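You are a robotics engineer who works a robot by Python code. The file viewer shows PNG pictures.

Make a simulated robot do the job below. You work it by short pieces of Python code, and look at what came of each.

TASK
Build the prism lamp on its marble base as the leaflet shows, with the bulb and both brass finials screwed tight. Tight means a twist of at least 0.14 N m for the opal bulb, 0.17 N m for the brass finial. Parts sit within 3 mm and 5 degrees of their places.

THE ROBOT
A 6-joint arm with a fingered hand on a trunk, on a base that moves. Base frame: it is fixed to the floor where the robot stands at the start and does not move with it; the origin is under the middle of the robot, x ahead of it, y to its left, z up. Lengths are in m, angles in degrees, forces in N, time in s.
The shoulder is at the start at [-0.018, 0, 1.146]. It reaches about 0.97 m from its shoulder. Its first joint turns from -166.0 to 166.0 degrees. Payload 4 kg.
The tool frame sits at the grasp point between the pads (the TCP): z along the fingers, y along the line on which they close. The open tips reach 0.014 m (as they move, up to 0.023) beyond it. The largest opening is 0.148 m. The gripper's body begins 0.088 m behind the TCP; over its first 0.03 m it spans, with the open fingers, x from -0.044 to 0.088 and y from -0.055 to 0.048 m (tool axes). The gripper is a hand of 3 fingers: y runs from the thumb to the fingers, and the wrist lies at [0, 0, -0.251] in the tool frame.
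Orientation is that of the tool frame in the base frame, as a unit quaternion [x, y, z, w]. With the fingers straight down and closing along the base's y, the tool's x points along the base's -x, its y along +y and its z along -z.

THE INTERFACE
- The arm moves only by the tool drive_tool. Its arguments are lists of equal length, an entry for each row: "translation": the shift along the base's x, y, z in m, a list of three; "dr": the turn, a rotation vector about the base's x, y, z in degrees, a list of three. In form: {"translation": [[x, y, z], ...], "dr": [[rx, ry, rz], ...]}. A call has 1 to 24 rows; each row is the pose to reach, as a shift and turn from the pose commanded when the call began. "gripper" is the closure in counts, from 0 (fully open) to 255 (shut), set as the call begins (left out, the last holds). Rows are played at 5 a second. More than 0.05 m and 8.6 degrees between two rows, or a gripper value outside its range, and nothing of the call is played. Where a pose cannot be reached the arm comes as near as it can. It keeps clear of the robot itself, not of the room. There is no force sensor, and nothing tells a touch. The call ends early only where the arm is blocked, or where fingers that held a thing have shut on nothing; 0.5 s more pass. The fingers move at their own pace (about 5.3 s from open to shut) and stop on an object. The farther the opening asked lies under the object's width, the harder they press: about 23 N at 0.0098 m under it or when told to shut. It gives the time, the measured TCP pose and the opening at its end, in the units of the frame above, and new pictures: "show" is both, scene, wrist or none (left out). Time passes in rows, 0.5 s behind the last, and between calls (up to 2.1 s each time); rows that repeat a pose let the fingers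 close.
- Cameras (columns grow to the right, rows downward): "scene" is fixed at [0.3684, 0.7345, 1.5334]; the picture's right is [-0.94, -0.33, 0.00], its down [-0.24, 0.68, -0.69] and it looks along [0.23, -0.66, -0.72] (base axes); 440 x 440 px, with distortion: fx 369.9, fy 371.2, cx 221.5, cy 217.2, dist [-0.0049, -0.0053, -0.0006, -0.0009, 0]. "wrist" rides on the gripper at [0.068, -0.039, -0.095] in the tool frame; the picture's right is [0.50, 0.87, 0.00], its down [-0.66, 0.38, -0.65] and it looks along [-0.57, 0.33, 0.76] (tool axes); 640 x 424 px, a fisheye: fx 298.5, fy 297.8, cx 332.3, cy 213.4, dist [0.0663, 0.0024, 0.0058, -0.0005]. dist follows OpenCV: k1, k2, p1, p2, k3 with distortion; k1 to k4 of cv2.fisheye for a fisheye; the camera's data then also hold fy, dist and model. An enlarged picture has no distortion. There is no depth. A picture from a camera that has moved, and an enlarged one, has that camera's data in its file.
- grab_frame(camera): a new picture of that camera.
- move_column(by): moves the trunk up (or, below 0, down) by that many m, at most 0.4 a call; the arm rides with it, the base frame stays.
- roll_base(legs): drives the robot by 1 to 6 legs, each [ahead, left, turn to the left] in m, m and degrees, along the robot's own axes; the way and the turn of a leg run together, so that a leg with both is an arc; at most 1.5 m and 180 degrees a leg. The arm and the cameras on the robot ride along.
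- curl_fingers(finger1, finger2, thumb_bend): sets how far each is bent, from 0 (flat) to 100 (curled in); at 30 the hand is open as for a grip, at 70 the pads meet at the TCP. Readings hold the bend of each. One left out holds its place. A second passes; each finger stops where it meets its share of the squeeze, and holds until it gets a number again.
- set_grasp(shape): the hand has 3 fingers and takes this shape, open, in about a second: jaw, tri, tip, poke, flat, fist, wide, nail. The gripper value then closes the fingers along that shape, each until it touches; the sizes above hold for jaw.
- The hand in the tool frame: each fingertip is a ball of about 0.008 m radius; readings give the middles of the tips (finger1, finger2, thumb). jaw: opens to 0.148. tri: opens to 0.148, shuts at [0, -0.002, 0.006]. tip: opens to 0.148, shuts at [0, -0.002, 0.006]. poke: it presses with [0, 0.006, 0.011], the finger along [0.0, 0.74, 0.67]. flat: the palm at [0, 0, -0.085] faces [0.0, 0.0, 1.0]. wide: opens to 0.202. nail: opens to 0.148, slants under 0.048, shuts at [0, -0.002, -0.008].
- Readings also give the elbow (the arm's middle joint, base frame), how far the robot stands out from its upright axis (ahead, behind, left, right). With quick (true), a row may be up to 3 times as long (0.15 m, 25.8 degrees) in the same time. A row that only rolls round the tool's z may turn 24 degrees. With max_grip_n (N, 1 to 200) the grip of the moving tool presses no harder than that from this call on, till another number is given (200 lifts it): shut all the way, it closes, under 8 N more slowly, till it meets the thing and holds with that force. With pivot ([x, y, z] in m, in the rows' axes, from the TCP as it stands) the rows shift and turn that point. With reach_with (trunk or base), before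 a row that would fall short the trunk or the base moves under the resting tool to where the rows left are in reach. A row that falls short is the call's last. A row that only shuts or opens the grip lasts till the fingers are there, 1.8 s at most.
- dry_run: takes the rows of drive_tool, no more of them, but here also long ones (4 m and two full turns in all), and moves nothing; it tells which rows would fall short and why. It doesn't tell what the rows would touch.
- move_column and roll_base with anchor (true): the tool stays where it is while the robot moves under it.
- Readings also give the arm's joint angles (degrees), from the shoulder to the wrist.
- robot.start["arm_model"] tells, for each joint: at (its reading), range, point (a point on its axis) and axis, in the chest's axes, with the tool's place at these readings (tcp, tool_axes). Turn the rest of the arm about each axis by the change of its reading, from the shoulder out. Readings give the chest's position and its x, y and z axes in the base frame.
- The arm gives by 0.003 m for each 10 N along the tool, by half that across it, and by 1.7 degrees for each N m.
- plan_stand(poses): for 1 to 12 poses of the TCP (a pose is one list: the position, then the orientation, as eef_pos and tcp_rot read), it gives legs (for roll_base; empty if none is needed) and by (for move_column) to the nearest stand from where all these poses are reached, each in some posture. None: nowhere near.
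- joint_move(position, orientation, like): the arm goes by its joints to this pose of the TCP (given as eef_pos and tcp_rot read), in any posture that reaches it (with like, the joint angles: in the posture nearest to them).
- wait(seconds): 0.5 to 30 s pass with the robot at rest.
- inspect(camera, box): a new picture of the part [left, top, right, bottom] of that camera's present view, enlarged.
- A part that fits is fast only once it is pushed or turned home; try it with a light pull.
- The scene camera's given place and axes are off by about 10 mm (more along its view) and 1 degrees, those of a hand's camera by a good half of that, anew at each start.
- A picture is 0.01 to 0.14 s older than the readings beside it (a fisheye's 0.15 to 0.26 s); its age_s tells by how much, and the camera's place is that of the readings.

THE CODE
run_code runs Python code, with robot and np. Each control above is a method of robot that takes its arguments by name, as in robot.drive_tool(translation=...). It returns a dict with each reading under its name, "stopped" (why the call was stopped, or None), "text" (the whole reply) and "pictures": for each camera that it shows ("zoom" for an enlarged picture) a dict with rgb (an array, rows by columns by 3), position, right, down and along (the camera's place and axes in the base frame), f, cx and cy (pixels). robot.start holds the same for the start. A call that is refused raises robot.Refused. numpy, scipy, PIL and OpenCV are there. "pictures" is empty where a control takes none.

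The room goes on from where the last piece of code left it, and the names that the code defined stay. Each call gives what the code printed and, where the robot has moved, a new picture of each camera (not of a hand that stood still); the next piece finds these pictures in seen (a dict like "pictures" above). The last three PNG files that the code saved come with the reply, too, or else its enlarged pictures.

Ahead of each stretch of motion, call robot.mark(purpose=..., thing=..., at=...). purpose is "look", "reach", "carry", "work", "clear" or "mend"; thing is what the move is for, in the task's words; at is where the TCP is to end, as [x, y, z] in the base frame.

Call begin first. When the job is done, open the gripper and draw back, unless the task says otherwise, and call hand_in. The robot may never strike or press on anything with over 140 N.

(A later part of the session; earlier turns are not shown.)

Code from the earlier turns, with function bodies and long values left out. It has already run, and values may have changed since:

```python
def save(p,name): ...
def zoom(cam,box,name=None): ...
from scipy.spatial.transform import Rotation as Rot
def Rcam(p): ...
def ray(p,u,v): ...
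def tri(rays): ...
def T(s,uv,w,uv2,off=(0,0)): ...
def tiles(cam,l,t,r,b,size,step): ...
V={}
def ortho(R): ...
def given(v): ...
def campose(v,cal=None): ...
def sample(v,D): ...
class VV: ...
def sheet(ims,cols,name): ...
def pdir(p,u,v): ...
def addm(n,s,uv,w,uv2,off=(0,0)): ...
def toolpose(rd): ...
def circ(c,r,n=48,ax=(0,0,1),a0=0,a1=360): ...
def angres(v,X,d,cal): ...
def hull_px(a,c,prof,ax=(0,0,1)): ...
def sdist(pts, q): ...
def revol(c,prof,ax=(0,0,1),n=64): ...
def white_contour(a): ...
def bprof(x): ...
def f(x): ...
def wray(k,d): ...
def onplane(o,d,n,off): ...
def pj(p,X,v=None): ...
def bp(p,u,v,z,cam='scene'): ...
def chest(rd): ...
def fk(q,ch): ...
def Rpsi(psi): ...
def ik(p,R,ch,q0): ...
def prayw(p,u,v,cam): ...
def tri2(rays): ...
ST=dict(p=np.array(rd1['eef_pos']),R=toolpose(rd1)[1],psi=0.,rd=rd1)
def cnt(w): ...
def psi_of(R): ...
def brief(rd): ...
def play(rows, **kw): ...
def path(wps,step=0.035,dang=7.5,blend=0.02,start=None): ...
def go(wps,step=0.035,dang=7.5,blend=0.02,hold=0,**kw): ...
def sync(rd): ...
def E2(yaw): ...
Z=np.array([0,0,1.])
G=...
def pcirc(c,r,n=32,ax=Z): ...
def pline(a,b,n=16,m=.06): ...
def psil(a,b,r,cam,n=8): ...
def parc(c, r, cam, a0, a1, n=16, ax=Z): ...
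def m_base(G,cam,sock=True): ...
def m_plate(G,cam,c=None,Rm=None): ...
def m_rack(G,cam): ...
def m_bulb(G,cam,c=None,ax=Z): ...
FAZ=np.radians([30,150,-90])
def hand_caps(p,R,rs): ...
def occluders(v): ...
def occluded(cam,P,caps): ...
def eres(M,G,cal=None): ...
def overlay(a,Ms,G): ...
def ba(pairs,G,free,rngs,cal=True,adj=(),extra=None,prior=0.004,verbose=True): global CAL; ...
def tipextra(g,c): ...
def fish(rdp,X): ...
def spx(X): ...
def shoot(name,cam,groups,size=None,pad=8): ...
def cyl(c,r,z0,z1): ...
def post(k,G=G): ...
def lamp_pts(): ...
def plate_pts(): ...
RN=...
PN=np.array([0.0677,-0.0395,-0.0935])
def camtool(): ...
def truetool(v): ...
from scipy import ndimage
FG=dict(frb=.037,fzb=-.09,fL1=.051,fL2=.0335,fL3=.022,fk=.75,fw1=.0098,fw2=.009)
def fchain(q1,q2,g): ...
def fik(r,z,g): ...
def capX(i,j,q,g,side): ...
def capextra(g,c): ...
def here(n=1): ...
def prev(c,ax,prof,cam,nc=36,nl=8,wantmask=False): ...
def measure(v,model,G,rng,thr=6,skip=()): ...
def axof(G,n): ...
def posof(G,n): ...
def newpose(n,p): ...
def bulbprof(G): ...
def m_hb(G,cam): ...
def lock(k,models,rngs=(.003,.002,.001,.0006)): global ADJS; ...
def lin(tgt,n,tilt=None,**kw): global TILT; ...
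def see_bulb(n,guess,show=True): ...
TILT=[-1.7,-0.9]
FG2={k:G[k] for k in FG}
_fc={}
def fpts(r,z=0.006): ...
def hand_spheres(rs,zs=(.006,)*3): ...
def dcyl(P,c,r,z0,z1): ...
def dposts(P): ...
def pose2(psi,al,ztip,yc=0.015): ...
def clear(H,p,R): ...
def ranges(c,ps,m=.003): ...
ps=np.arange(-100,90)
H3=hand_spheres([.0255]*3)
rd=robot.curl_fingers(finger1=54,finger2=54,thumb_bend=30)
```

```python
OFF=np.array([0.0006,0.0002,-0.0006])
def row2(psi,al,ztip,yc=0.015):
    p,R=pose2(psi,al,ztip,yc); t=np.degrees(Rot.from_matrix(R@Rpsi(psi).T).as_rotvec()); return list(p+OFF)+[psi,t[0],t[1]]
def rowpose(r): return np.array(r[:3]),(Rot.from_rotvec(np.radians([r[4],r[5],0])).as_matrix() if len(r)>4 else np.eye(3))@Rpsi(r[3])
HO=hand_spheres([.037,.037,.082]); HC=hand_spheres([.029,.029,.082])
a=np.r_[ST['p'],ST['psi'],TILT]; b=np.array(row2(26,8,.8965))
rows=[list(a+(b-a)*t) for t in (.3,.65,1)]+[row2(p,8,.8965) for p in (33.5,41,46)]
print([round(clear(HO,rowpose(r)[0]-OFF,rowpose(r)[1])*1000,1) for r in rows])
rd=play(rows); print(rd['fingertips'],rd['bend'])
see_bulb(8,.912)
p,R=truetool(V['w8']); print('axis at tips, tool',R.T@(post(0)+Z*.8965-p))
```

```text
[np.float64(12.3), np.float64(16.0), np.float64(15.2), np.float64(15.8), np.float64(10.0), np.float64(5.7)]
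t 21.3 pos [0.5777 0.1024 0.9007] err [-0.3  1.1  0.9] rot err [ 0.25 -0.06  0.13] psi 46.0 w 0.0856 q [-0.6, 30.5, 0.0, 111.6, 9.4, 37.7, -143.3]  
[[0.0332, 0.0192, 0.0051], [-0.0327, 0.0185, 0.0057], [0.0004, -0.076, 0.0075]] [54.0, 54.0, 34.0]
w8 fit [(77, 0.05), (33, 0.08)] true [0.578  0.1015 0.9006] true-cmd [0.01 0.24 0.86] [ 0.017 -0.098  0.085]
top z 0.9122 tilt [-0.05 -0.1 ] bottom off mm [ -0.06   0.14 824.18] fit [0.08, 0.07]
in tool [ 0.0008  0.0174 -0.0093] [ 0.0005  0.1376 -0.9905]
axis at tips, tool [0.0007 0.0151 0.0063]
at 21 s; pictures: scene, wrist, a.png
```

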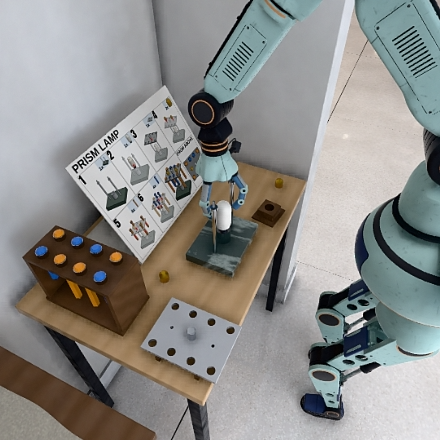

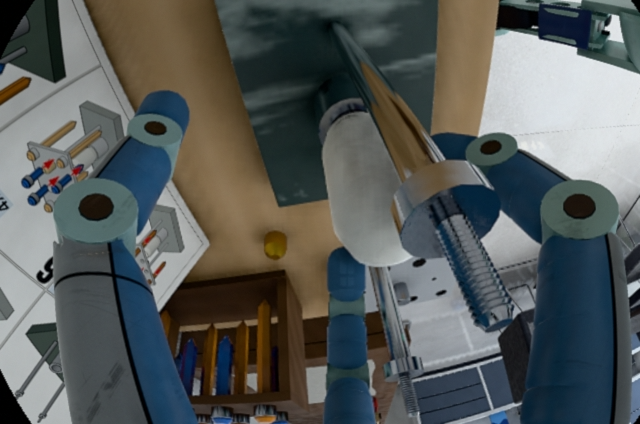

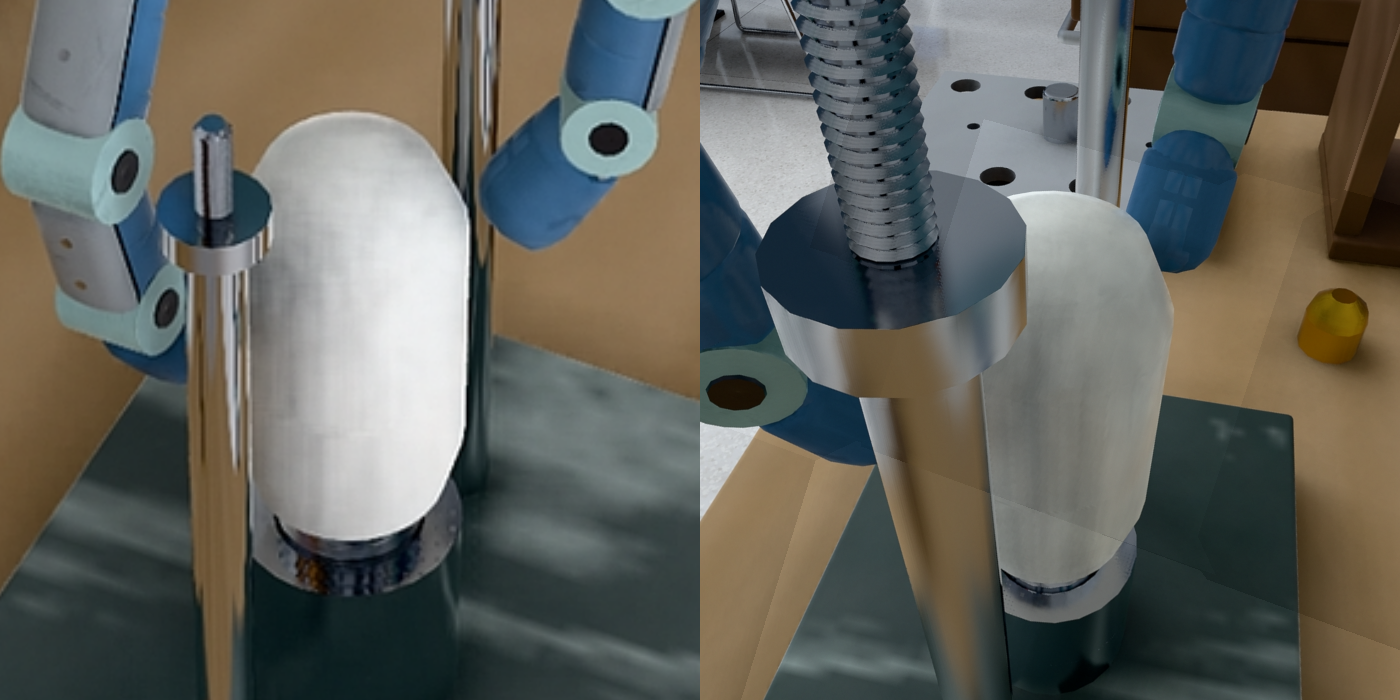

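```python
rd=robot.curl_fingers(finger1=59.5,finger2=59.5); ST['rd']=rd; brief(rd); print(rd['fingertips'],rd['bend'])
see_bulb(9,.912)
p,R=truetool(V['w9']); print('axis at tips, tool',R.T@(post(0)+Z*.8965-p))
```

```text
t 22.6 pos [0.5774 0.1009 0.9017] err [-0.6 -0.4  1.9] rot err [ 0.2   0.06 -0.08] psi 46.0 w 0.0902 q [-0.6, 30.4, 0.0, 111.6, 9.3, 37.7, -143.1]  
[[0.0262, 0.0139, 0.0073], [-0.0258, 0.0137, 0.0065], [-0.0005, -0.0879, 0.005]] [58.0, 58.0, 30.0]
w9 fit [(80, 0.06), (27, 0.05)] true [0.5775 0.1011 0.9009] true-cmd [-0.59 -0.16  1.1 ] [-0.012 -0.07   0.033]
top z 0.9121 tilt [ 0.03 -0.18] bottom off mm [ -0.09   0.19 824.14] fit [0.07, 0.08]
in tool [ 0.0001  0.017  -0.009 ] [ 0.0013  0.1356 -0.9908]
axis at tips, tool [0.     0.0149 0.0065]
at 23 s; pictures: scene, wrist, a.png
```

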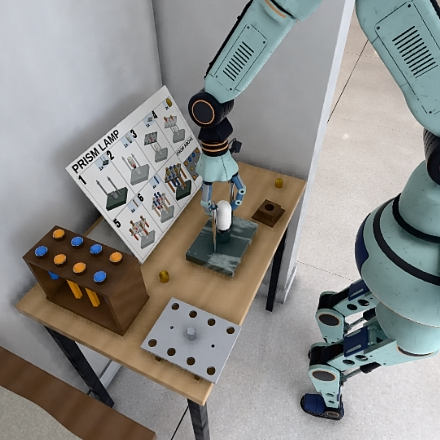

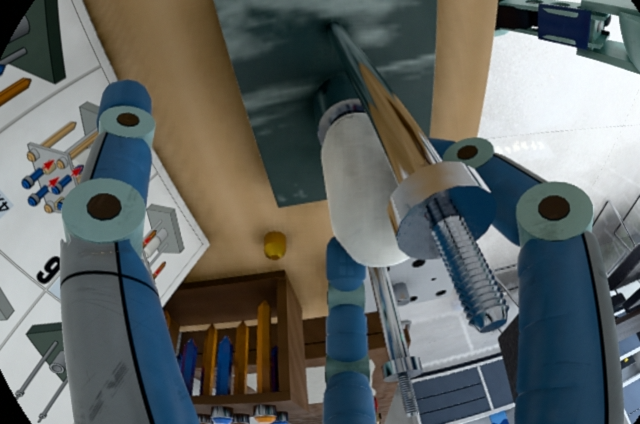

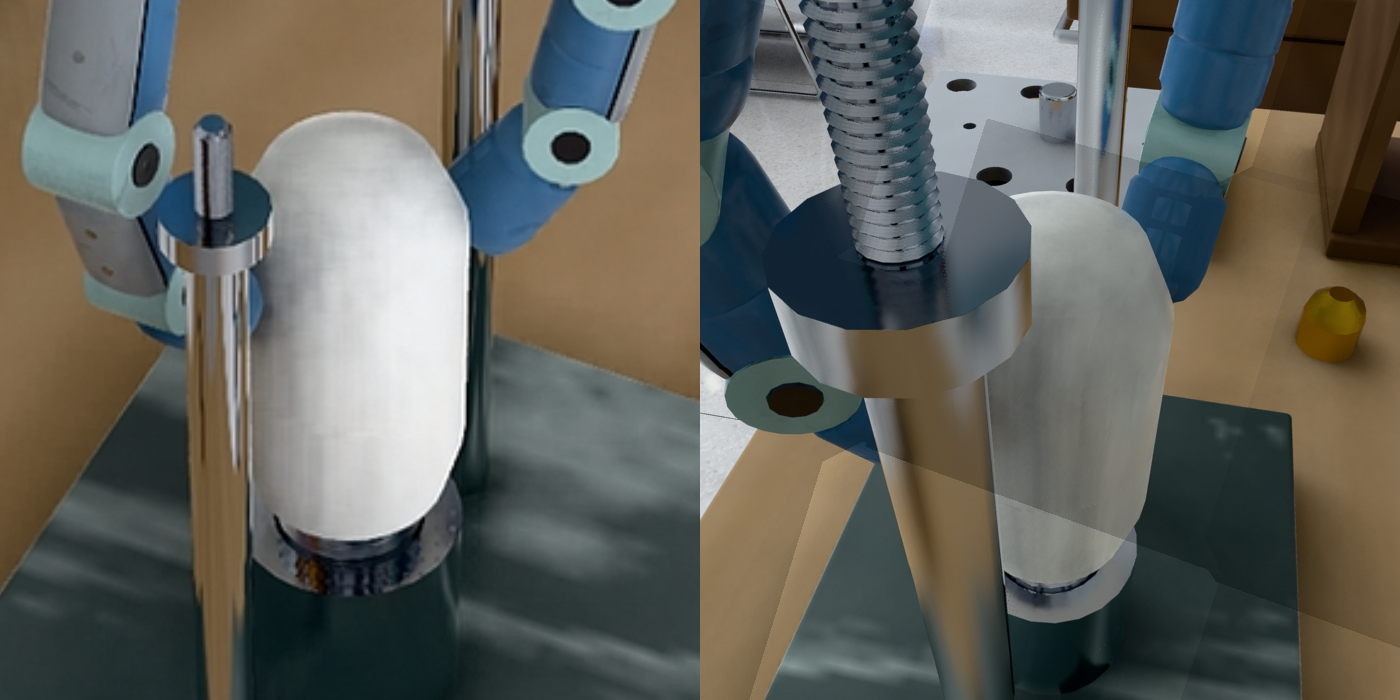

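```python
def unfish(u,v):
    x=(u-332.3)/298.5;y=(v-213.4)/297.8;td=np.hypot(x,y);th=td;k=[0.0663,0.0024,0.0058,-0.0005]
    for _ in range(30): th=td/(1+k[0]*th**2+k[1]*th**4+k[2]*th**6+k[3]*th**8)
    return np.array([np.sin(th)*x/td,np.sin(th)*y/td,np.cos(th)])
pc_,Rc_=camtool()
def capr(u,v,i,w):
    d=Rc_@unfish(u,v); az=FAZ[i]; n=np.array([-np.sin(az),np.cos(az),0]); s=np.sign(pc_@n); X=pc_+d*(s*w-pc_@n)/(d@n); return np.array([X@[np.cos(az),np.sin(az),0],X[2]])
print('thumb',capr(102,206,2,.009),capr(127,120,2,.0072),'before',capr(96,206,2,.009),capr(155,128,2,.0072),'start',capr(95,206,2,.009),capr(123,119,2,.0072))
print('f1',capr(551,207,0,.009),capr(468,152,0,.0072),'before',capr(578,205,0,.009),capr(490,147,0,.0072))
HC=hand_spheres([.029,.029,.0875],[.007,.007,.005]); HO=hand_spheres([.037,.037,.0875],[.006,.006,.005]); print(fpts(.0875,.005))
for zt in (.895,.89,.886):
  for al in (8,10): print(zt,al,[round(float(min(clear(H,*pose2(p,al,zt)) for H in (HC,HO)))*1000,1) for p in np.linspace(46,-61,15)])
```

```text
thumb [ 0.0646 -0.0454] [ 0.0776 -0.0131] before [ 0.0656 -0.046 ] [ 0.0692 -0.0113] start [ 0.0658 -0.0461] [ 0.0788 -0.0134]
f1 [ 0.0544 -0.0399] [ 0.0456 -0.0063] before [ 0.0599 -0.0425] [ 0.0522 -0.0085]
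[[ 0.0374 -0.0899]
 [ 0.0617 -0.0439]
 [ 0.078  -0.013 ]
 [ 0.0874  0.0049]]
0.895 8 [5.7, 12.2, 14.1, 13.6, 13.2, 11.6, 8.1, 6.7, 8.3, 11.9, 13.2, 13.6, 14.2, 11.8, 5.3]
0.895 10 [7.3, 13.7, 13.2, 12.5, 11.9, 11.5, 9.4, 8.3, 9.6, 11.6, 11.9, 12.5, 13.2, 13.4, 6.9]
0.89 8 [5.9, 9.8, 9.2, 8.6, 8.3, 8.0, 6.6, 5.1, 6.8, 8.0, 8.3, 8.7, 9.2, 9.8, 5.5]
0.89 10 [7.4, 8.9, 8.2, 7.5, 6.9, 6.8, 6.4, 6.3, 6.4, 6.8, 7.0, 7.6, 8.2, 8.9, 7.0]
0.886 8 [6.5, 5.8, 5.2, 4.7, 4.5, 4.0, 4.0, 3.7, 4.0, 4.0, 4.5, 4.8, 5.3, 5.9, 6.2]
0.886 10 [5.8, 4.9, 4.2, 3.6, 3.1, 2.8, 2.8, 2.5, 2.8, 2.8, 3.1, 3.6, 4.2, 5.0, 5.9]
at 23 s; pictures: none, as the robot has not moved
```

```python
def stroke(p0,p1,z0,z1,al=8):
    n=int(np.ceil(abs(p1-p0)/8.4)); t=(np.arange(n)+1)/n
    return play([row2(p0+(p1-p0)*s,al,z0+(z1-z0)*s) for s in t])
rd=stroke(46,-61,.8958,.8946); print(rd['fingertips'],rd['bend'])
see_bulb(10,.911)
p,R=truetool(V['w10']); print('axis at tips, tool',R.T@(post(0)+Z*.8955-p))
```

```text
t 25.7 pos [0.5533 0.1037 0.8991] err [ 0.3 -0.8  1.2] rot err [ 0.03 -0.12  0.31] psi -61.0 w 0.091 q [-2.4, 23.6, 0.0, 127.5, 12.3, 15.9, -38.6]  
[[0.0259, 0.0142, 0.0058], [-0.0272, 0.0146, 0.0073], [-0.0005, -0.0879, 0.005]] [58.0, 58.0, 30.0]
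w10 fit [(72, 0.08), (45, 0.04)] true [0.5517 0.1049 0.8991] true-cmd [-1.37  0.39  1.2 ] [0.074 0.259 0.469]
top z 0.9109 tilt [-0.36  0.09] bottom off mm [  0.39  -0.2  822.86] fit [0.05, 0.11]
in tool [-0.001   0.0174 -0.0095] [ 0.0078  0.1313 -0.9913]
axis at tips, tool [-0.001   0.0154  0.0057]
at 26 s; pictures: scene, wrist, a.png
```

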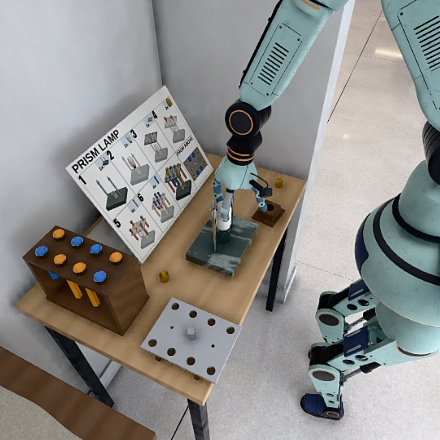

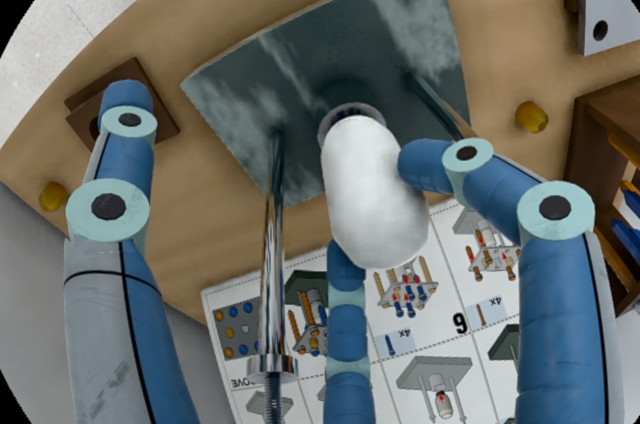

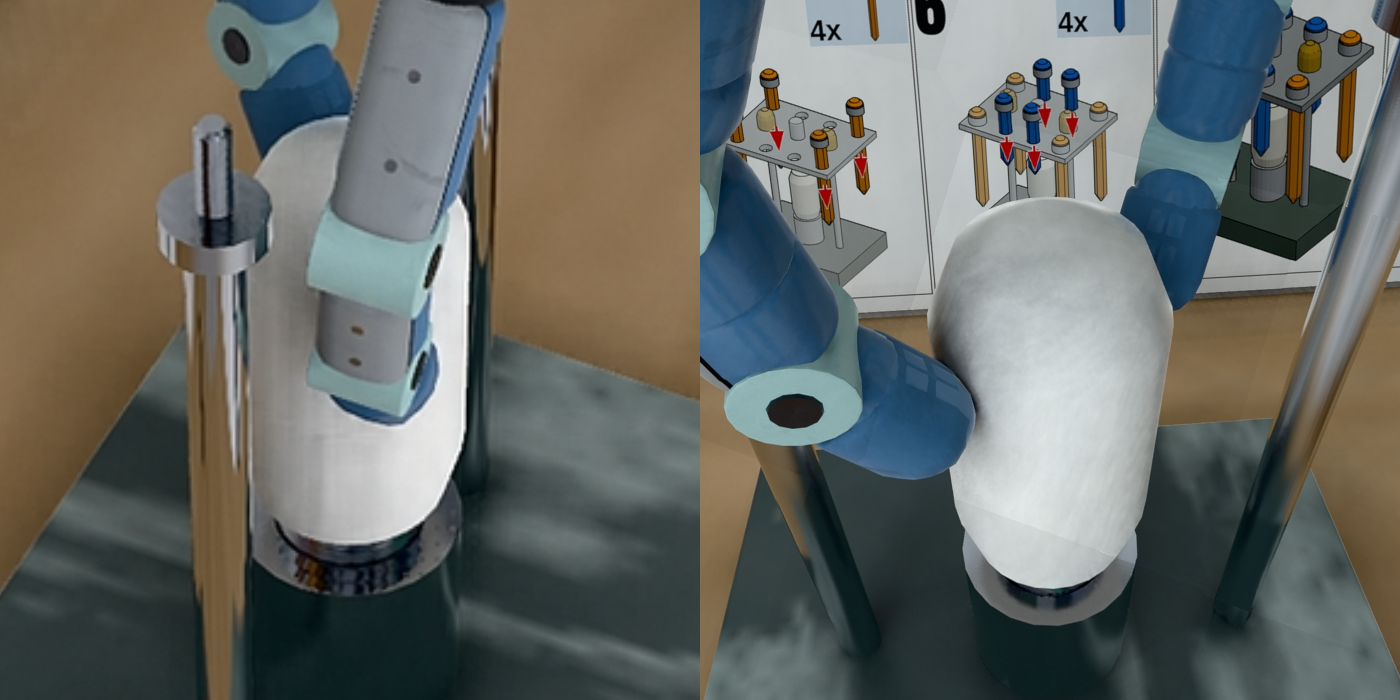

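```python
BT={}
def bulbpic(n):
    ps=[zoom('wrist',[290,105,460,275]) for _ in range(2)]; p=dict(ps[0]); p['rgb']=np.mean([q['rgb'] for q in ps],0)
    BT[n]=dict(cam='wrist',tiles=[p],adj=V['w%d'%n]['adj'].copy(),c=posof(G,'h'),ax=axof(G,'h'),rd=ST['rd'])
def curl(b):
    rd=robot.curl_fingers(finger1=b,finger2=b); ST['rd']=rd; print('curl',rd['fingertips'],rd['bend'],rd['stopped'] or ''); return rd
bulbpic(10)
OFF=np.array([0.0009,0.0,-0.0006])
curl(54.5); rd=stroke(-61,46,.8946,.8954)
assert not rd['stopped']
curl(59.5); see_bulb(11,.911,False); bulbpic(11)
rd=stroke(46,-61,.8952,.8940); print(rd['fingertips'])
see_bulb(12,.910); bulbpic(12)
def hp(n):
    g=BT[n]['tiles'][0]['rgb'].mean(2); h=ndimage.gaussian_filter(g,1.5)/ndimage.gaussian_filter(g,10)-1
    return np.repeat((128+h*8000).clip(0,255).astype(np.uint8)[...,None],3,2)
sheet([hp(n) for n in (10,11,12)],3,'b.png')
```

```text
curl [[0.032, 0.0197, 0.0057], [-0.0323, 0.0183, 0.0059], [-0.0005, -0.0879, 0.005]] [54.0, 54.0, 30.0] 
t 29.6 pos [0.5784 0.1011 0.8991] err [0.1 0.  0.4] rot err [0.14 0.24 0.55] psi 46.0 w 0.0962 q [-0.8, 30.7, 0.0, 111.4, 9.0, 37.9, -143.2]  
curl [[0.0259, 0.0134, 0.0074], [-0.026, 0.0141, 0.0064], [-0.0005, -0.0879, 0.005]] [58.0, 58.0, 30.0] 
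w11 fit [(76, 0.06), (28, 0.04)] true [0.5766 0.1016 0.8994] true-cmd [-1.7   0.56  0.72] [-0.149  0.175  0.336]
top z 0.9110 tilt [ 0.05 -0.14] bottom off mm [ -0.06   0.1  822.99] fit [0.06, 0.05]
in tool [-0.0001  0.0161 -0.0095] [ 0.0051  0.1373 -0.9905]
t 33.9 pos [0.5539 0.1052 0.898 ] err [0.6 0.9 0.7] rot err [ 0.15 -0.17  0.06] psi -61.0 w 0.089 q [-2.4, 23.8, 0.0, 127.3, 12.5, 15.7, -38.5]  
[[0.0257, 0.0133, 0.0076], [-0.0256, 0.015, 0.0076], [-0.0005, -0.0879, 0.005]]
w12 fit [(67, 0.15), (4, 0.13)] true [0.5529 0.1063 0.899 ] true-cmd [-0.43  1.99  1.72] [-0.042  0.116  0.603]
top z 0.9106 tilt [-0.57  0.33] bottom off mm [  0.36   0.74 822.65] fit [0.05, 0.23]
in tool [-0.0003  0.0159 -0.0096] [ 0.0102  0.1314 -0.9913]
at 34 s; pictures: scene, wrist, a.png, b.png
```

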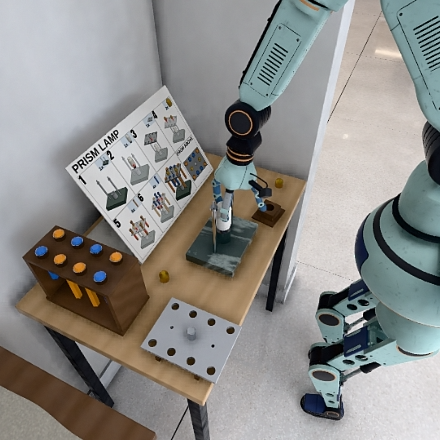

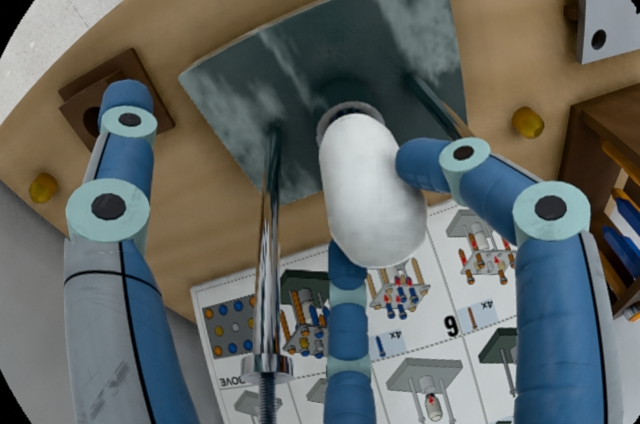

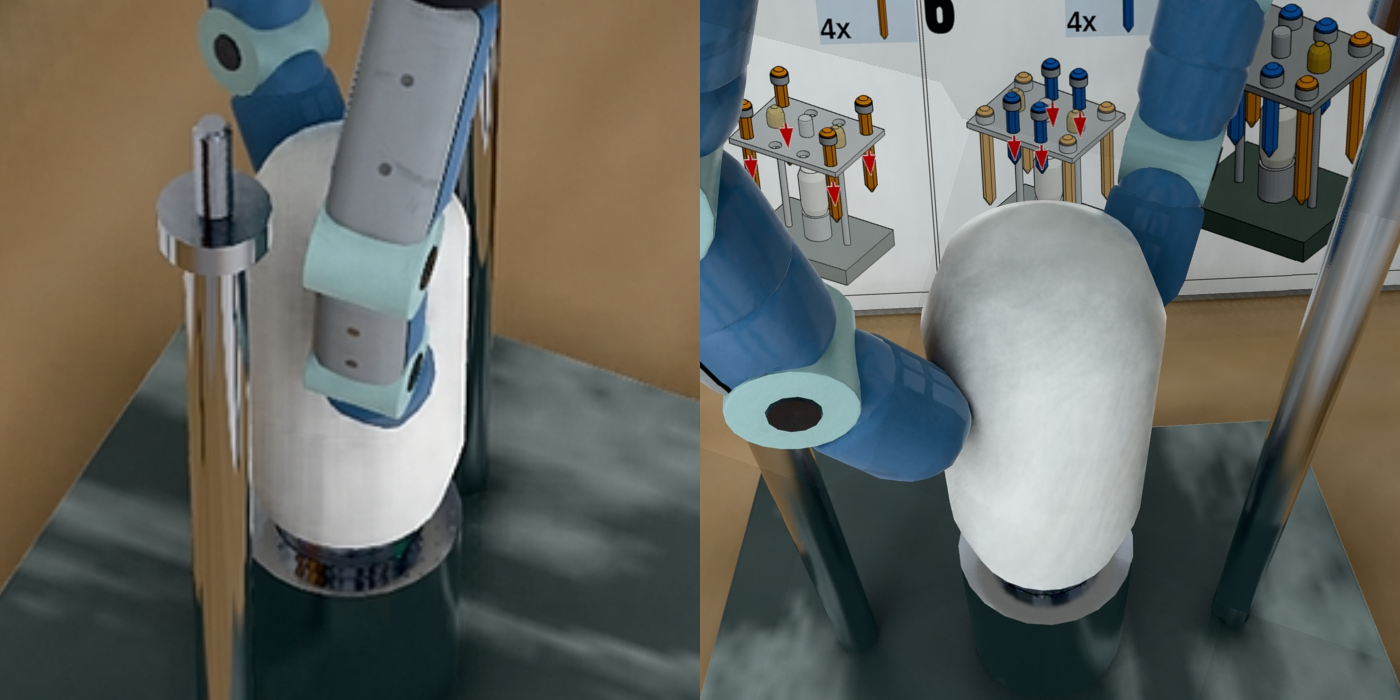

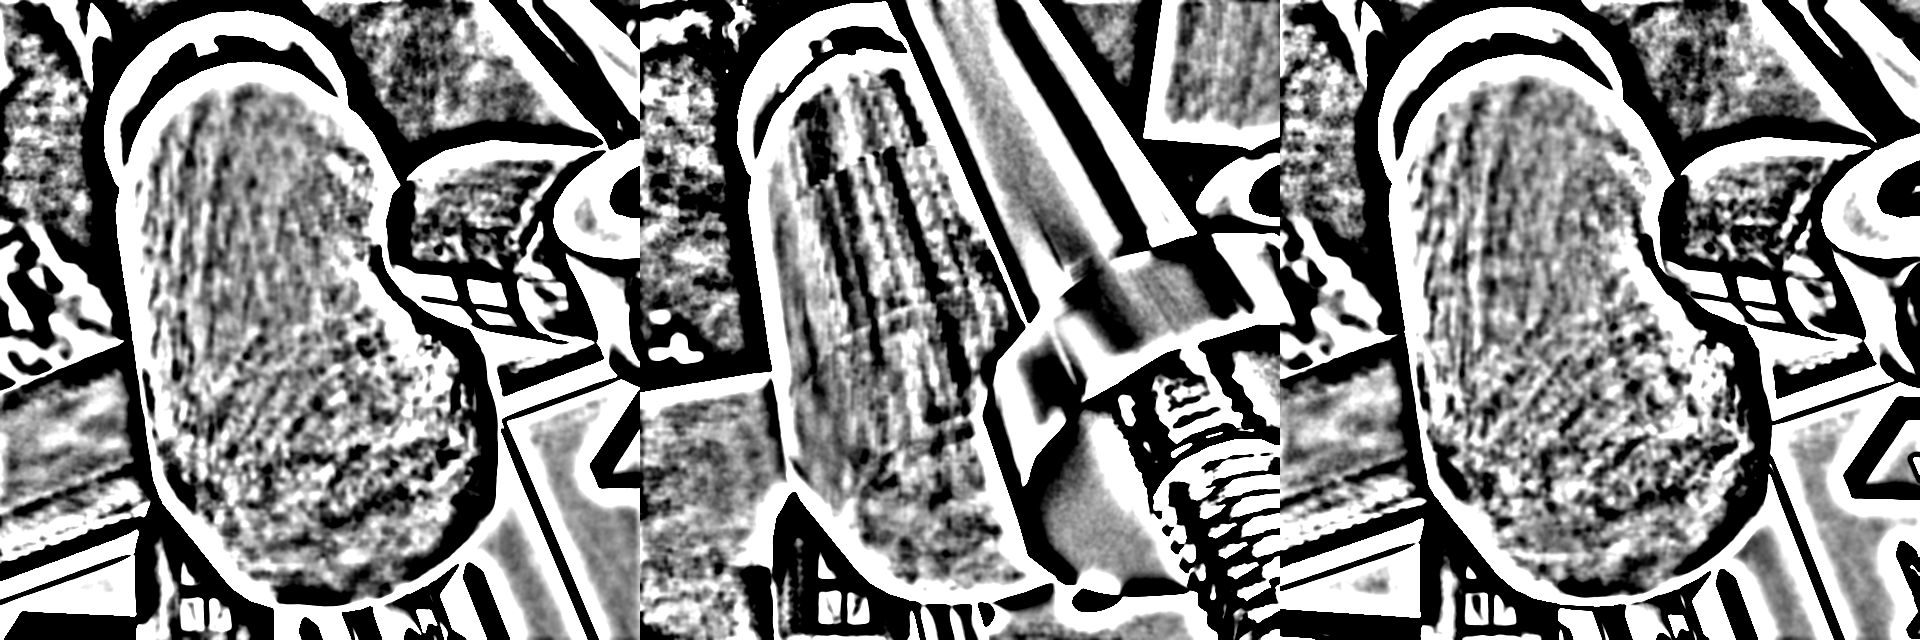

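```python
w12=seen['wrist']
V['w12']['adj']=np.zeros(6)
M1=lock('w12',[m_base,m_plate],(.012,.008,.005,.003,.002,.001,.0006))
M0=lock('w10',[m_base,m_plate])
sheet([overlay(VV(V[k],X,h,600),M0+M1,G) for k in ['w10','w12'] for X,h in [(post(0)+Z*.85,.07),([.546,.395,.78],.12),(post(-1)+Z*.94,.03)]],3,'a.png')
for k in ['w10','w12']:
    p0,R0=given(V[k]); cp,cR=V[k]['cmd']; print(k,np.degrees(Rot.from_matrix(R0@RN.T@cR.T).as_rotvec()),(p0-R0@RN.T@PN-cp)*1000)
```

```text
w12 fit [(50, 0.13), (5, 0.24)] true [0.5533 0.1066 0.8958] true-cmd [-0.08  2.24 -1.43] [0.067 0.009 0.266]
w10 fit [(72, 0.08), (45, 0.04)] true [0.5517 0.1049 0.8991] true-cmd [-1.37  0.39  1.2 ] [0.074 0.259 0.469]
w10 [0.0873 0.0649 0.3978] [ 0.0172 -0.805   1.4132]
w12 [ 0.1114 -0.1637  0.0207] [1.3434 0.2151 1.6118]
at 34 s; pictures: a.png
```

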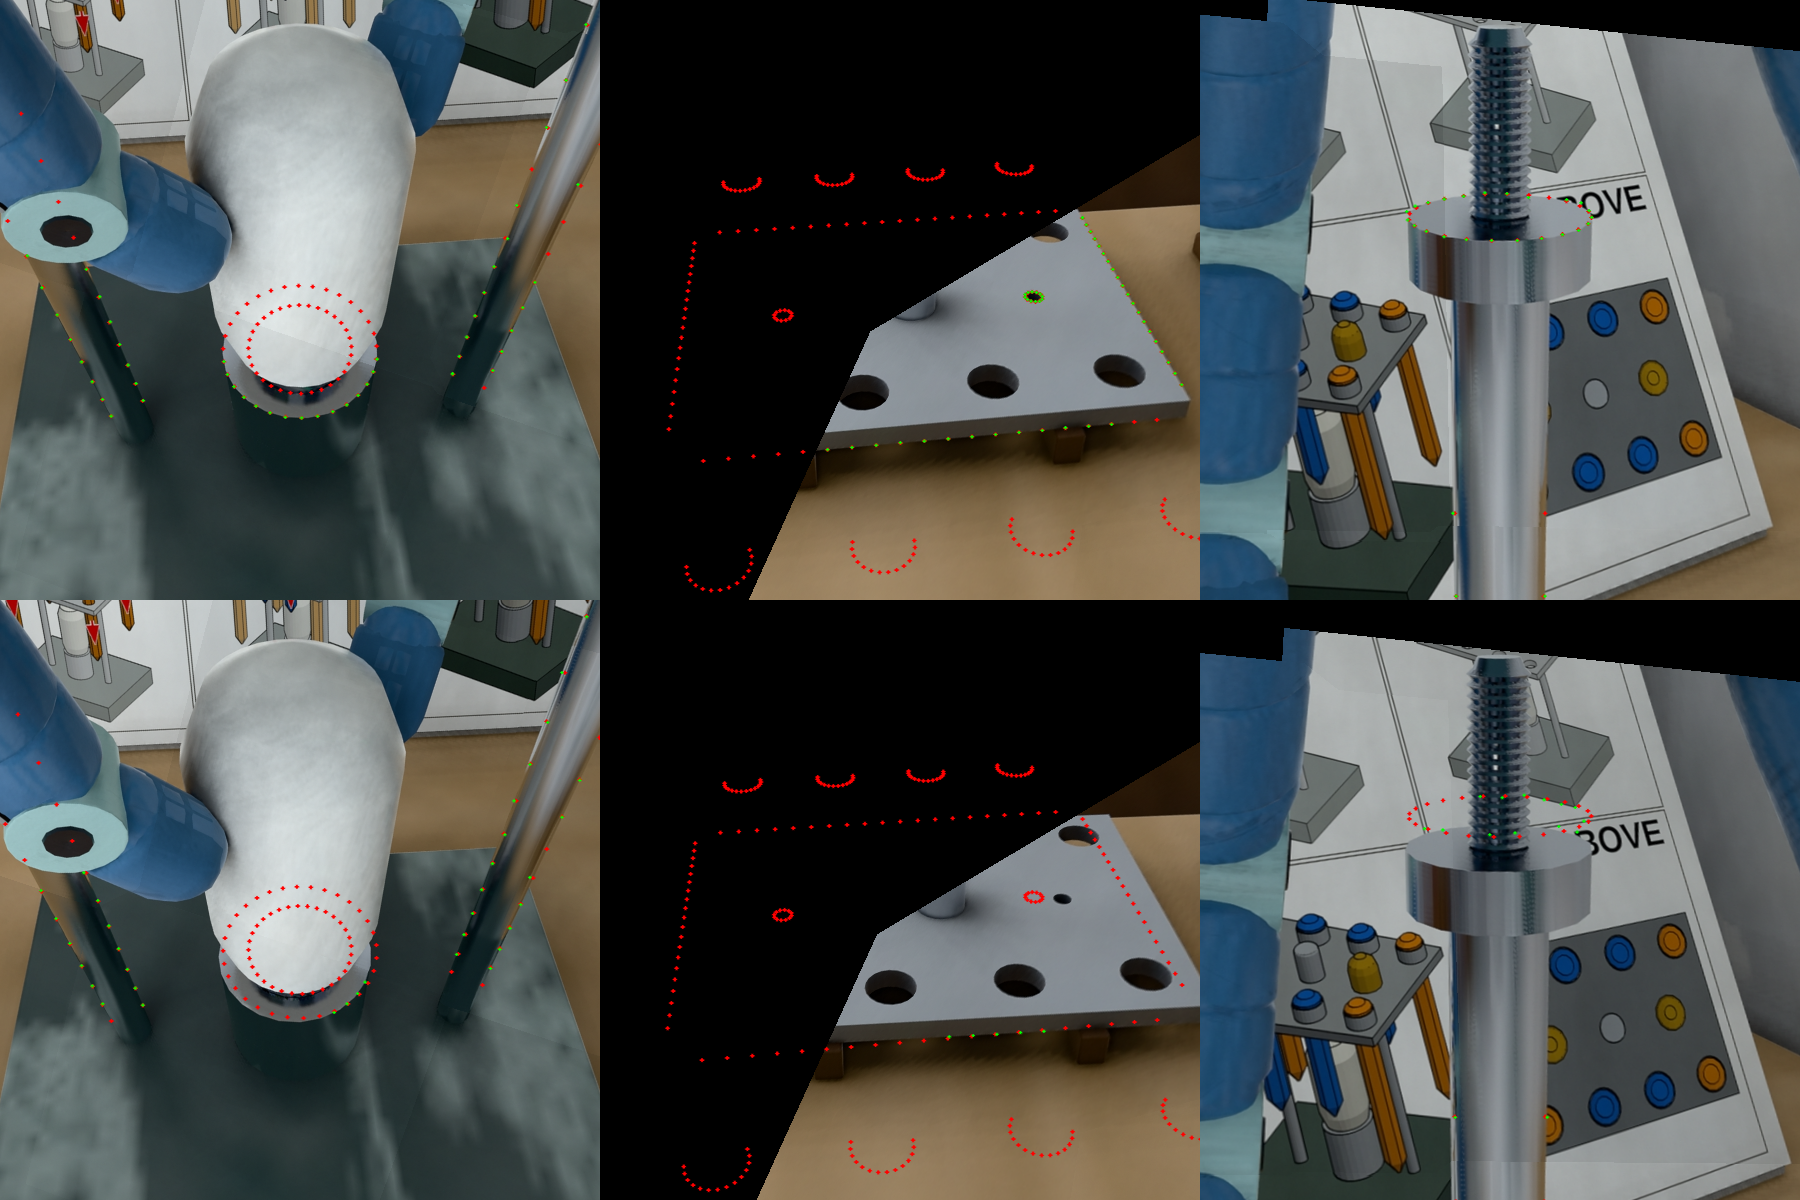

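```python
G['hy']=.048
def m_hb(G,cam): return dict(b=prev(posof(G,'B'),axof(G,'B'),bulbprof(G),cam))
g=robot.grab_frame(camera='wrist'); print(g['text'],g['taken']); p=g['pictures']['wrist']; print(p['age_s'],w12.get('age_s'),[V[k]['tiles'][0]['age_s'] for k in V if k[0]=='w'],[t['age_s'] for t in V['w12']['tiles']])
print(np.abs(p['rgb'].astype(float)-w12['rgb']).mean())
sheet([p['rgb'],w12['rgb']],2,'a.png')
```

```text
taken 
0.178 0.178 [0.165, 0.186, 0.158, 0.178, 0.153, 0.185, 0.183, 0.164, 0.162, 0.16, 0.156, 0.182, 0.178] [0.178, 0.178, 0.178, 0.178, 0.178, 0.178, 0.178, 0.178, 0.178, 0.178, 0.178, 0.178, 0.178]
7.16063286163522
at 34 s; pictures: a.png
```

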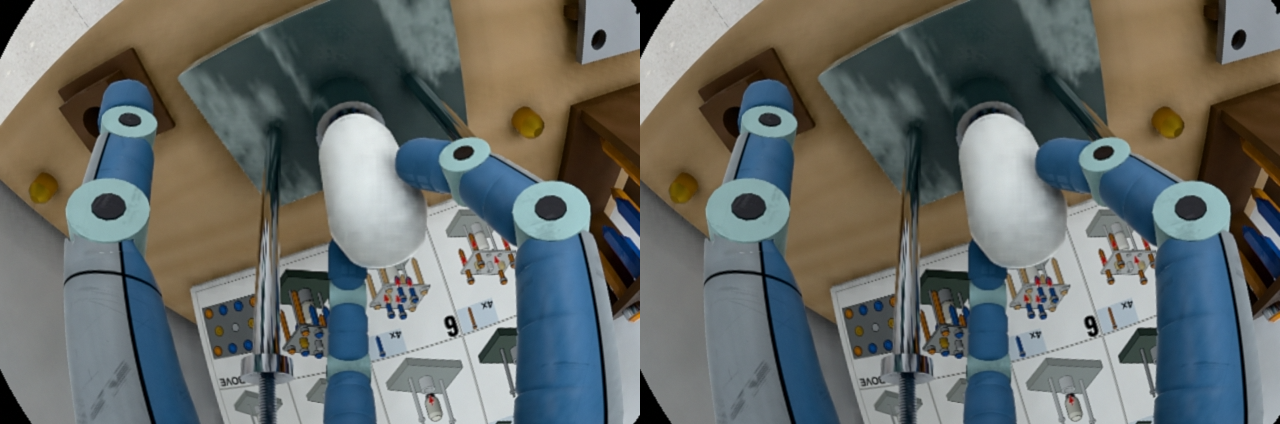

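```python
def see_bulb(n,guess,show=True):
    shoot('s%d'%n,'scene',[cyl(post(0),.03,.82,.93)])
    shoot('w%d'%n,'wrist',[cyl(post(0),.06,.80,.967),plate_pts()],size=150)
    w='w%d'%n; V[w]['occ']=[(post(0)+Z*(guess-.015),post(0)+Z*(guess-.065),.021)]
    M1=lock(w,[m_base,m_plate]); fr_=newpose('B',post(0)+Z*guess)
    M2=ba([(w,m_hb),('s%d'%n,m_hb)],G,fr_,[.002,.001,.0006],cal=False,verbose=False)
    c=posof(G,'B');ax=axof(G,'B'); print('TOP z %.5f'%c[2],'tilt',np.degrees(ax[:2]).round(2),'bottom off mm',((c-ax*.088-post(0))*1000).round(2),'fit',[round(float(np.median(np.abs(eres(m,G)*m['L'])))*1000,2) for m in M2])
    if show: sheet([VV(V['s%d'%n],post(0)+Z*.87,.06,700),VV(V[w],post(0)+Z*.89,.06,700)],2,'a.png')
    return c[2]
def stroke(p0,p1,z0,z1,al=8,tail=(.55,.2)):
    k=max(0,int(np.ceil(abs(p1-p0)/8.45-.6-sum(tail)))); w=np.r_[.6,np.ones(k),tail]; t=np.cumsum(w)/w.sum()
    return play([row2(p0+(p1-p0)*s,al,z0+(z1-z0)*s) for s in t])
curl(54.5); zt=see_bulb(13,.910)
```

```text
curl [[0.032, 0.0181, 0.0063], [-0.0313, 0.019, 0.0056], [-0.0005, -0.0879, 0.005]] [54.0, 54.0, 30.0] 
w13 fit [(71, 0.08), (91, 0.04)] true [0.5532 0.1048 0.8984] true-cmd [-0.14  0.47  1.13] [0.135 0.058 0.14 ]
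TOP z 0.90985 tilt [-0.33 -0.01] bottom off mm [  0.37  -0.05 821.86] fit [0.04, 0.12]
at 35 s; pictures: scene, wrist, a.png
```

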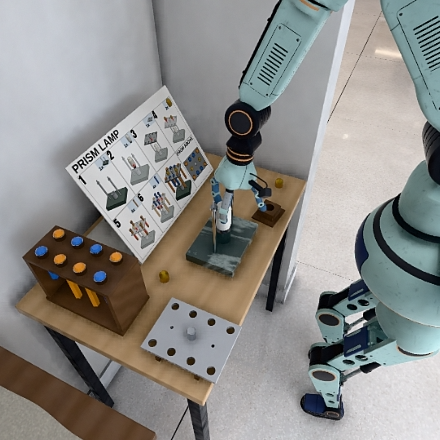

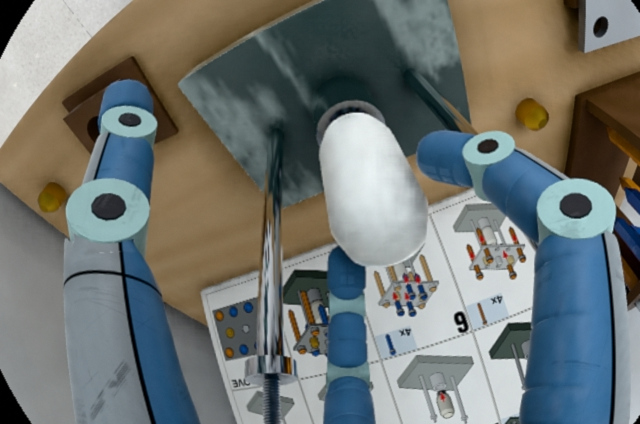

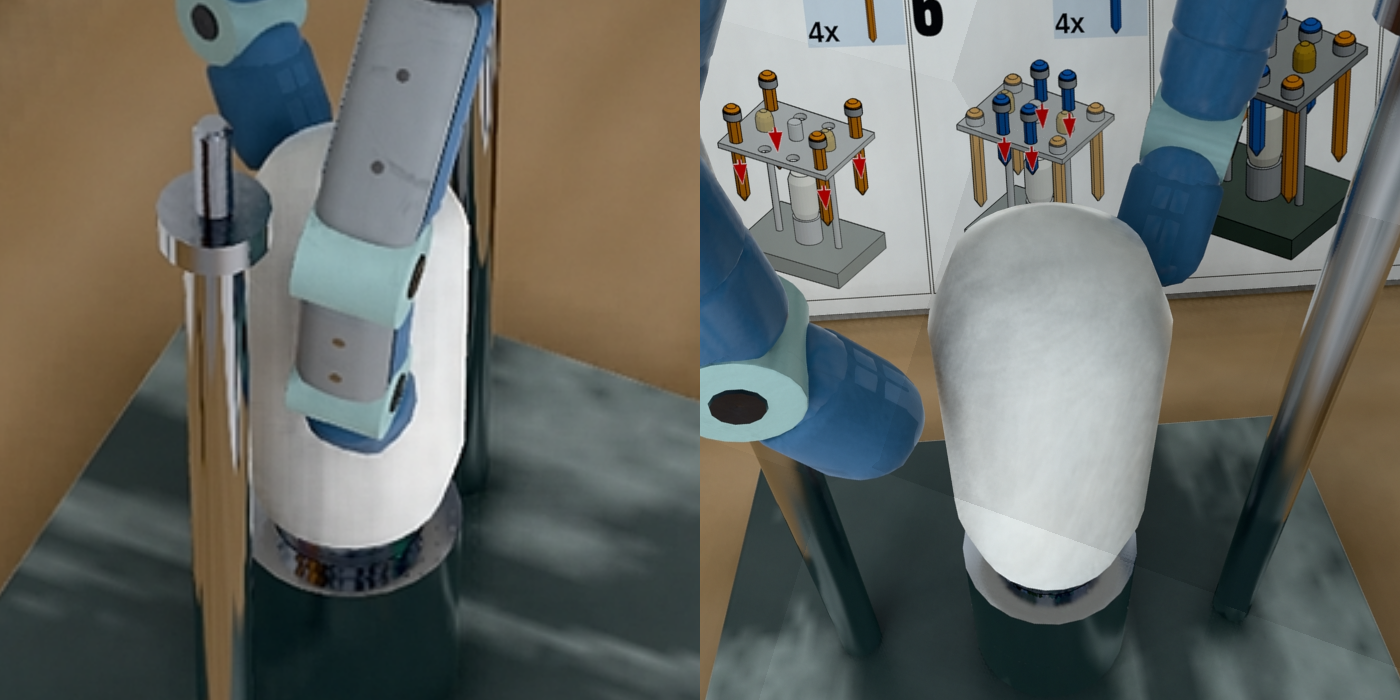

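```python
N=14; zcur=.8940
def cycle():
    global N,zt,zcur
    z0=zt-.0155
    rd=stroke(-61,46,zcur,z0,tail=(.6,)); assert not rd['stopped']
    curl(59.5); zcur=z0-.0013
    rd=stroke(46,-61,z0-.0002,zcur,tail=(.55,.12)); assert not rd['stopped']; print(rd['fingertips'])
    z=see_bulb(N,zt-.0008); N+=1; d=zt-z; zt=z; print('sank mm',round(d*1000,2)); return d
for i in range(2):
    d=cycle()
    if d<.00085: break
    curl(54.5)
```

```text
t 38.1 pos [0.5775 0.1011 0.8969] err [-0.8  0.  -0.7] rot err [0.08 0.36 0.3 ] psi 46.0 w 0.0963 q [-0.6, 30.9, 0.0, 111.4, 9.2, 37.7, -143.3]  
curl [[0.0266, 0.0144, 0.0069], [-0.0256, 0.0136, 0.0066], [-0.0005, -0.0879, 0.005]] [58.0, 58.0, 30.0] 
t 42.8 pos [0.5533 0.1057 0.8978] err [-0.   1.4  1.5] rot err [0.16 0.08 0.17] psi -61.0 w 0.0876 q [-2.3, 23.9, 0.0, 127.3, 13.0, 15.9, -39.1]  
[[0.0264, 0.0114, 0.0062], [-0.0261, 0.0157, 0.0069], [-0.0005, -0.0879, 0.005]]
w14 fit [(72, 0.1), (91, 0.04)] true [0.5522 0.1048 0.8975] true-cmd [-1.17  0.5   1.22] [0.24  0.244 0.306]
TOP z 0.90887 tilt [-0.31  0.09] bottom off mm [  0.33  -0.18 820.87] fit [0.06, 0.11]
sank mm 0.99
curl [[0.0326, 0.0174, 0.0067], [-0.0317, 0.0189, 0.0055], [-0.0005, -0.0879, 0.005]] [54.0, 54.0, 30.0] 
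t 46.8 pos [0.5777 0.1006 0.8978] err [-0.6 -0.5  1.2] rot err [-0.05  0.06  0.15] psi 46.0 w 0.0961 q [-0.7, 30.9, 0.0, 111.5, 9.0, 37.5, -142.8]  
curl [[0.0246, 0.0138, 0.0065], [-0.026, 0.0145, 0.0072], [-0.0005, -0.0879, 0.005]] [58.0, 58.0, 30.0] 
t 51.4 pos [0.5539 0.1058 0.8964] err [0.6 1.5 1.1] rot err [ 0.03 -0.13  0.41] psi -61.0 w 0.089 q [-2.4, 24.0, 0.0, 127.3, 12.6, 15.7, -38.9]  
[[0.0253, 0.0128, 0.0066], [-0.026, 0.0145, 0.0072], [-0.0005, -0.0879, 0.005]]
w15 fit [(72, 0.1), (47, 0.06)] true [0.5523 0.1047 0.8967] true-cmd [-1.06  0.4   1.37] [0.071 0.299 1.043]
TOP z 0.90791 tilt [-0.37  0.09] bottom off mm [  0.35  -0.15 819.91] fit [0.05, 0.14]
sank mm 0.96
curl [[0.0334, 0.0188, 0.0055], [-0.0327, 0.0194, 0.006], [-0.0005, -0.0879, 0.005]] [54.0, 54.0, 30.0]
at 53 s; pictures: scene, wrist, a.png
```

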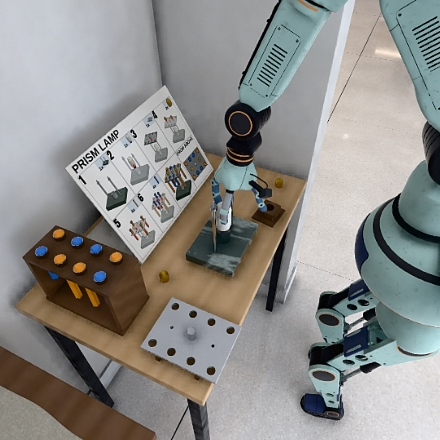

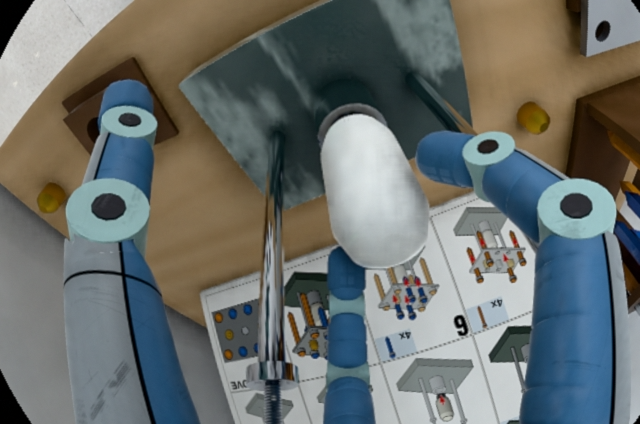

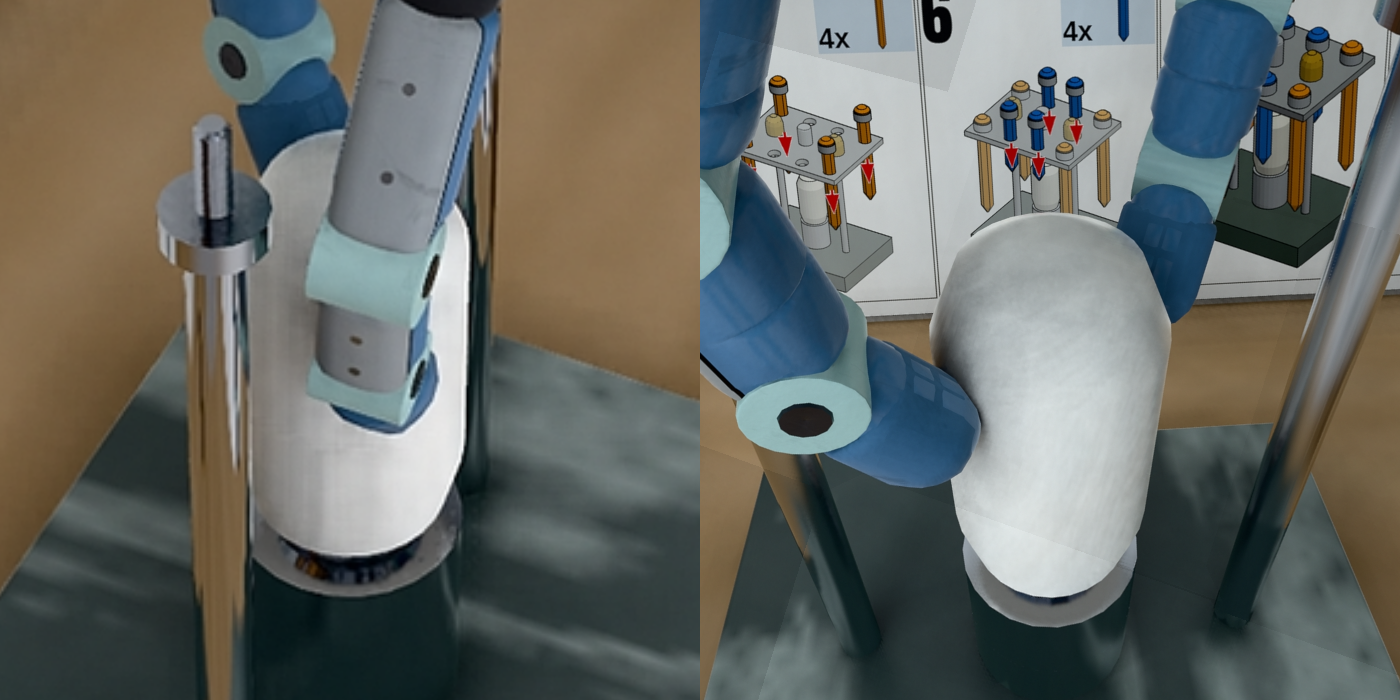

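```python
for i in range(2):
    d=cycle()
    if d<.0008: break
    curl(54.5)
```

```text
t 55.9 pos [0.5787 0.102  0.8963] err [0.4 0.9 0.6] rot err [0.17 0.15 0.18] psi 46.0 w 0.0965 q [-0.7, 31.1, 0.0, 111.3, 9.3, 37.5, -143.2]  
curl [[0.0254, 0.014, 0.0069], [-0.0255, 0.0142, 0.0061], [-0.0005, -0.0879, 0.005]] [58.0, 59.0, 30.0] 
t 60.6 pos [0.5533 0.1046 0.8964] err [-0.   0.3  2. ] rot err [0.02 0.29 0.17] psi -61.0 w 0.0904 q [-2.4, 24.1, 0.0, 127.3, 12.4, 15.7, -38.6]  
[[0.0254, 0.014, 0.0069], [-0.0267, 0.0151, 0.0068], [-0.0005, -0.0879, 0.005]]
w16 fit [(70, 0.07), (92, 0.05)] true [0.5521 0.1049 0.8958] true-cmd [-1.22  0.51  1.45] [0.134 0.258 0.357]
TOP z 0.90676 tilt [-0.44 -0.01] bottom off mm [  0.43  -0.08 818.77] fit [0.05, 0.13]
sank mm 1.14
curl [[0.0329, 0.0192, 0.0061], [-0.0333, 0.0188, 0.0054], [-0.0005, -0.0879, 0.005]] [54.0, 54.0, 30.0] 
t 64.7 pos [0.5788 0.1027 0.8945] err [ 0.5  1.6 -0. ] rot err [0.07 0.1  0.29] psi 46.0 w 0.0961 q [-0.7, 31.3, 0.0, 111.3, 9.2, 37.4, -143.3]  
curl [[0.0258, 0.014, 0.0058], [-0.0258, 0.0136, 0.0059], [-0.0005, -0.0879, 0.005]] [58.0, 58.0, 30.0] 
t 69.3 pos [0.5545 0.1052 0.8948] err [1.2 0.9 1.6] rot err [-0.08  0.11 -0.1 ] psi -61.0 w 0.0887 q [-2.4, 24.4, 0.0, 127.2, 12.4, 15.4, -38.4]  
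[[0.0263, 0.013, 0.0057], [-0.0256, 0.0155, 0.0066], [-0.0005, -0.0879, 0.005]]
w17 fit [(70, 0.06), (92, 0.04)] true [0.5523 0.1046 0.8939] true-cmd [-1.    0.21  0.69] [0.193 0.418 0.521]
TOP z 0.90590 tilt [-0.39  0.14] bottom off mm [  0.36  -0.19 817.91] fit [0.05, 0.11]
sank mm 0.86
curl [[0.0323, 0.0179, 0.0059], [-0.0328, 0.0191, 0.0057], [-0.0005, -0.0879, 0.005]] [54.0, 54.0, 30.0]
at 70 s; pictures: scene, wrist, a.png
```

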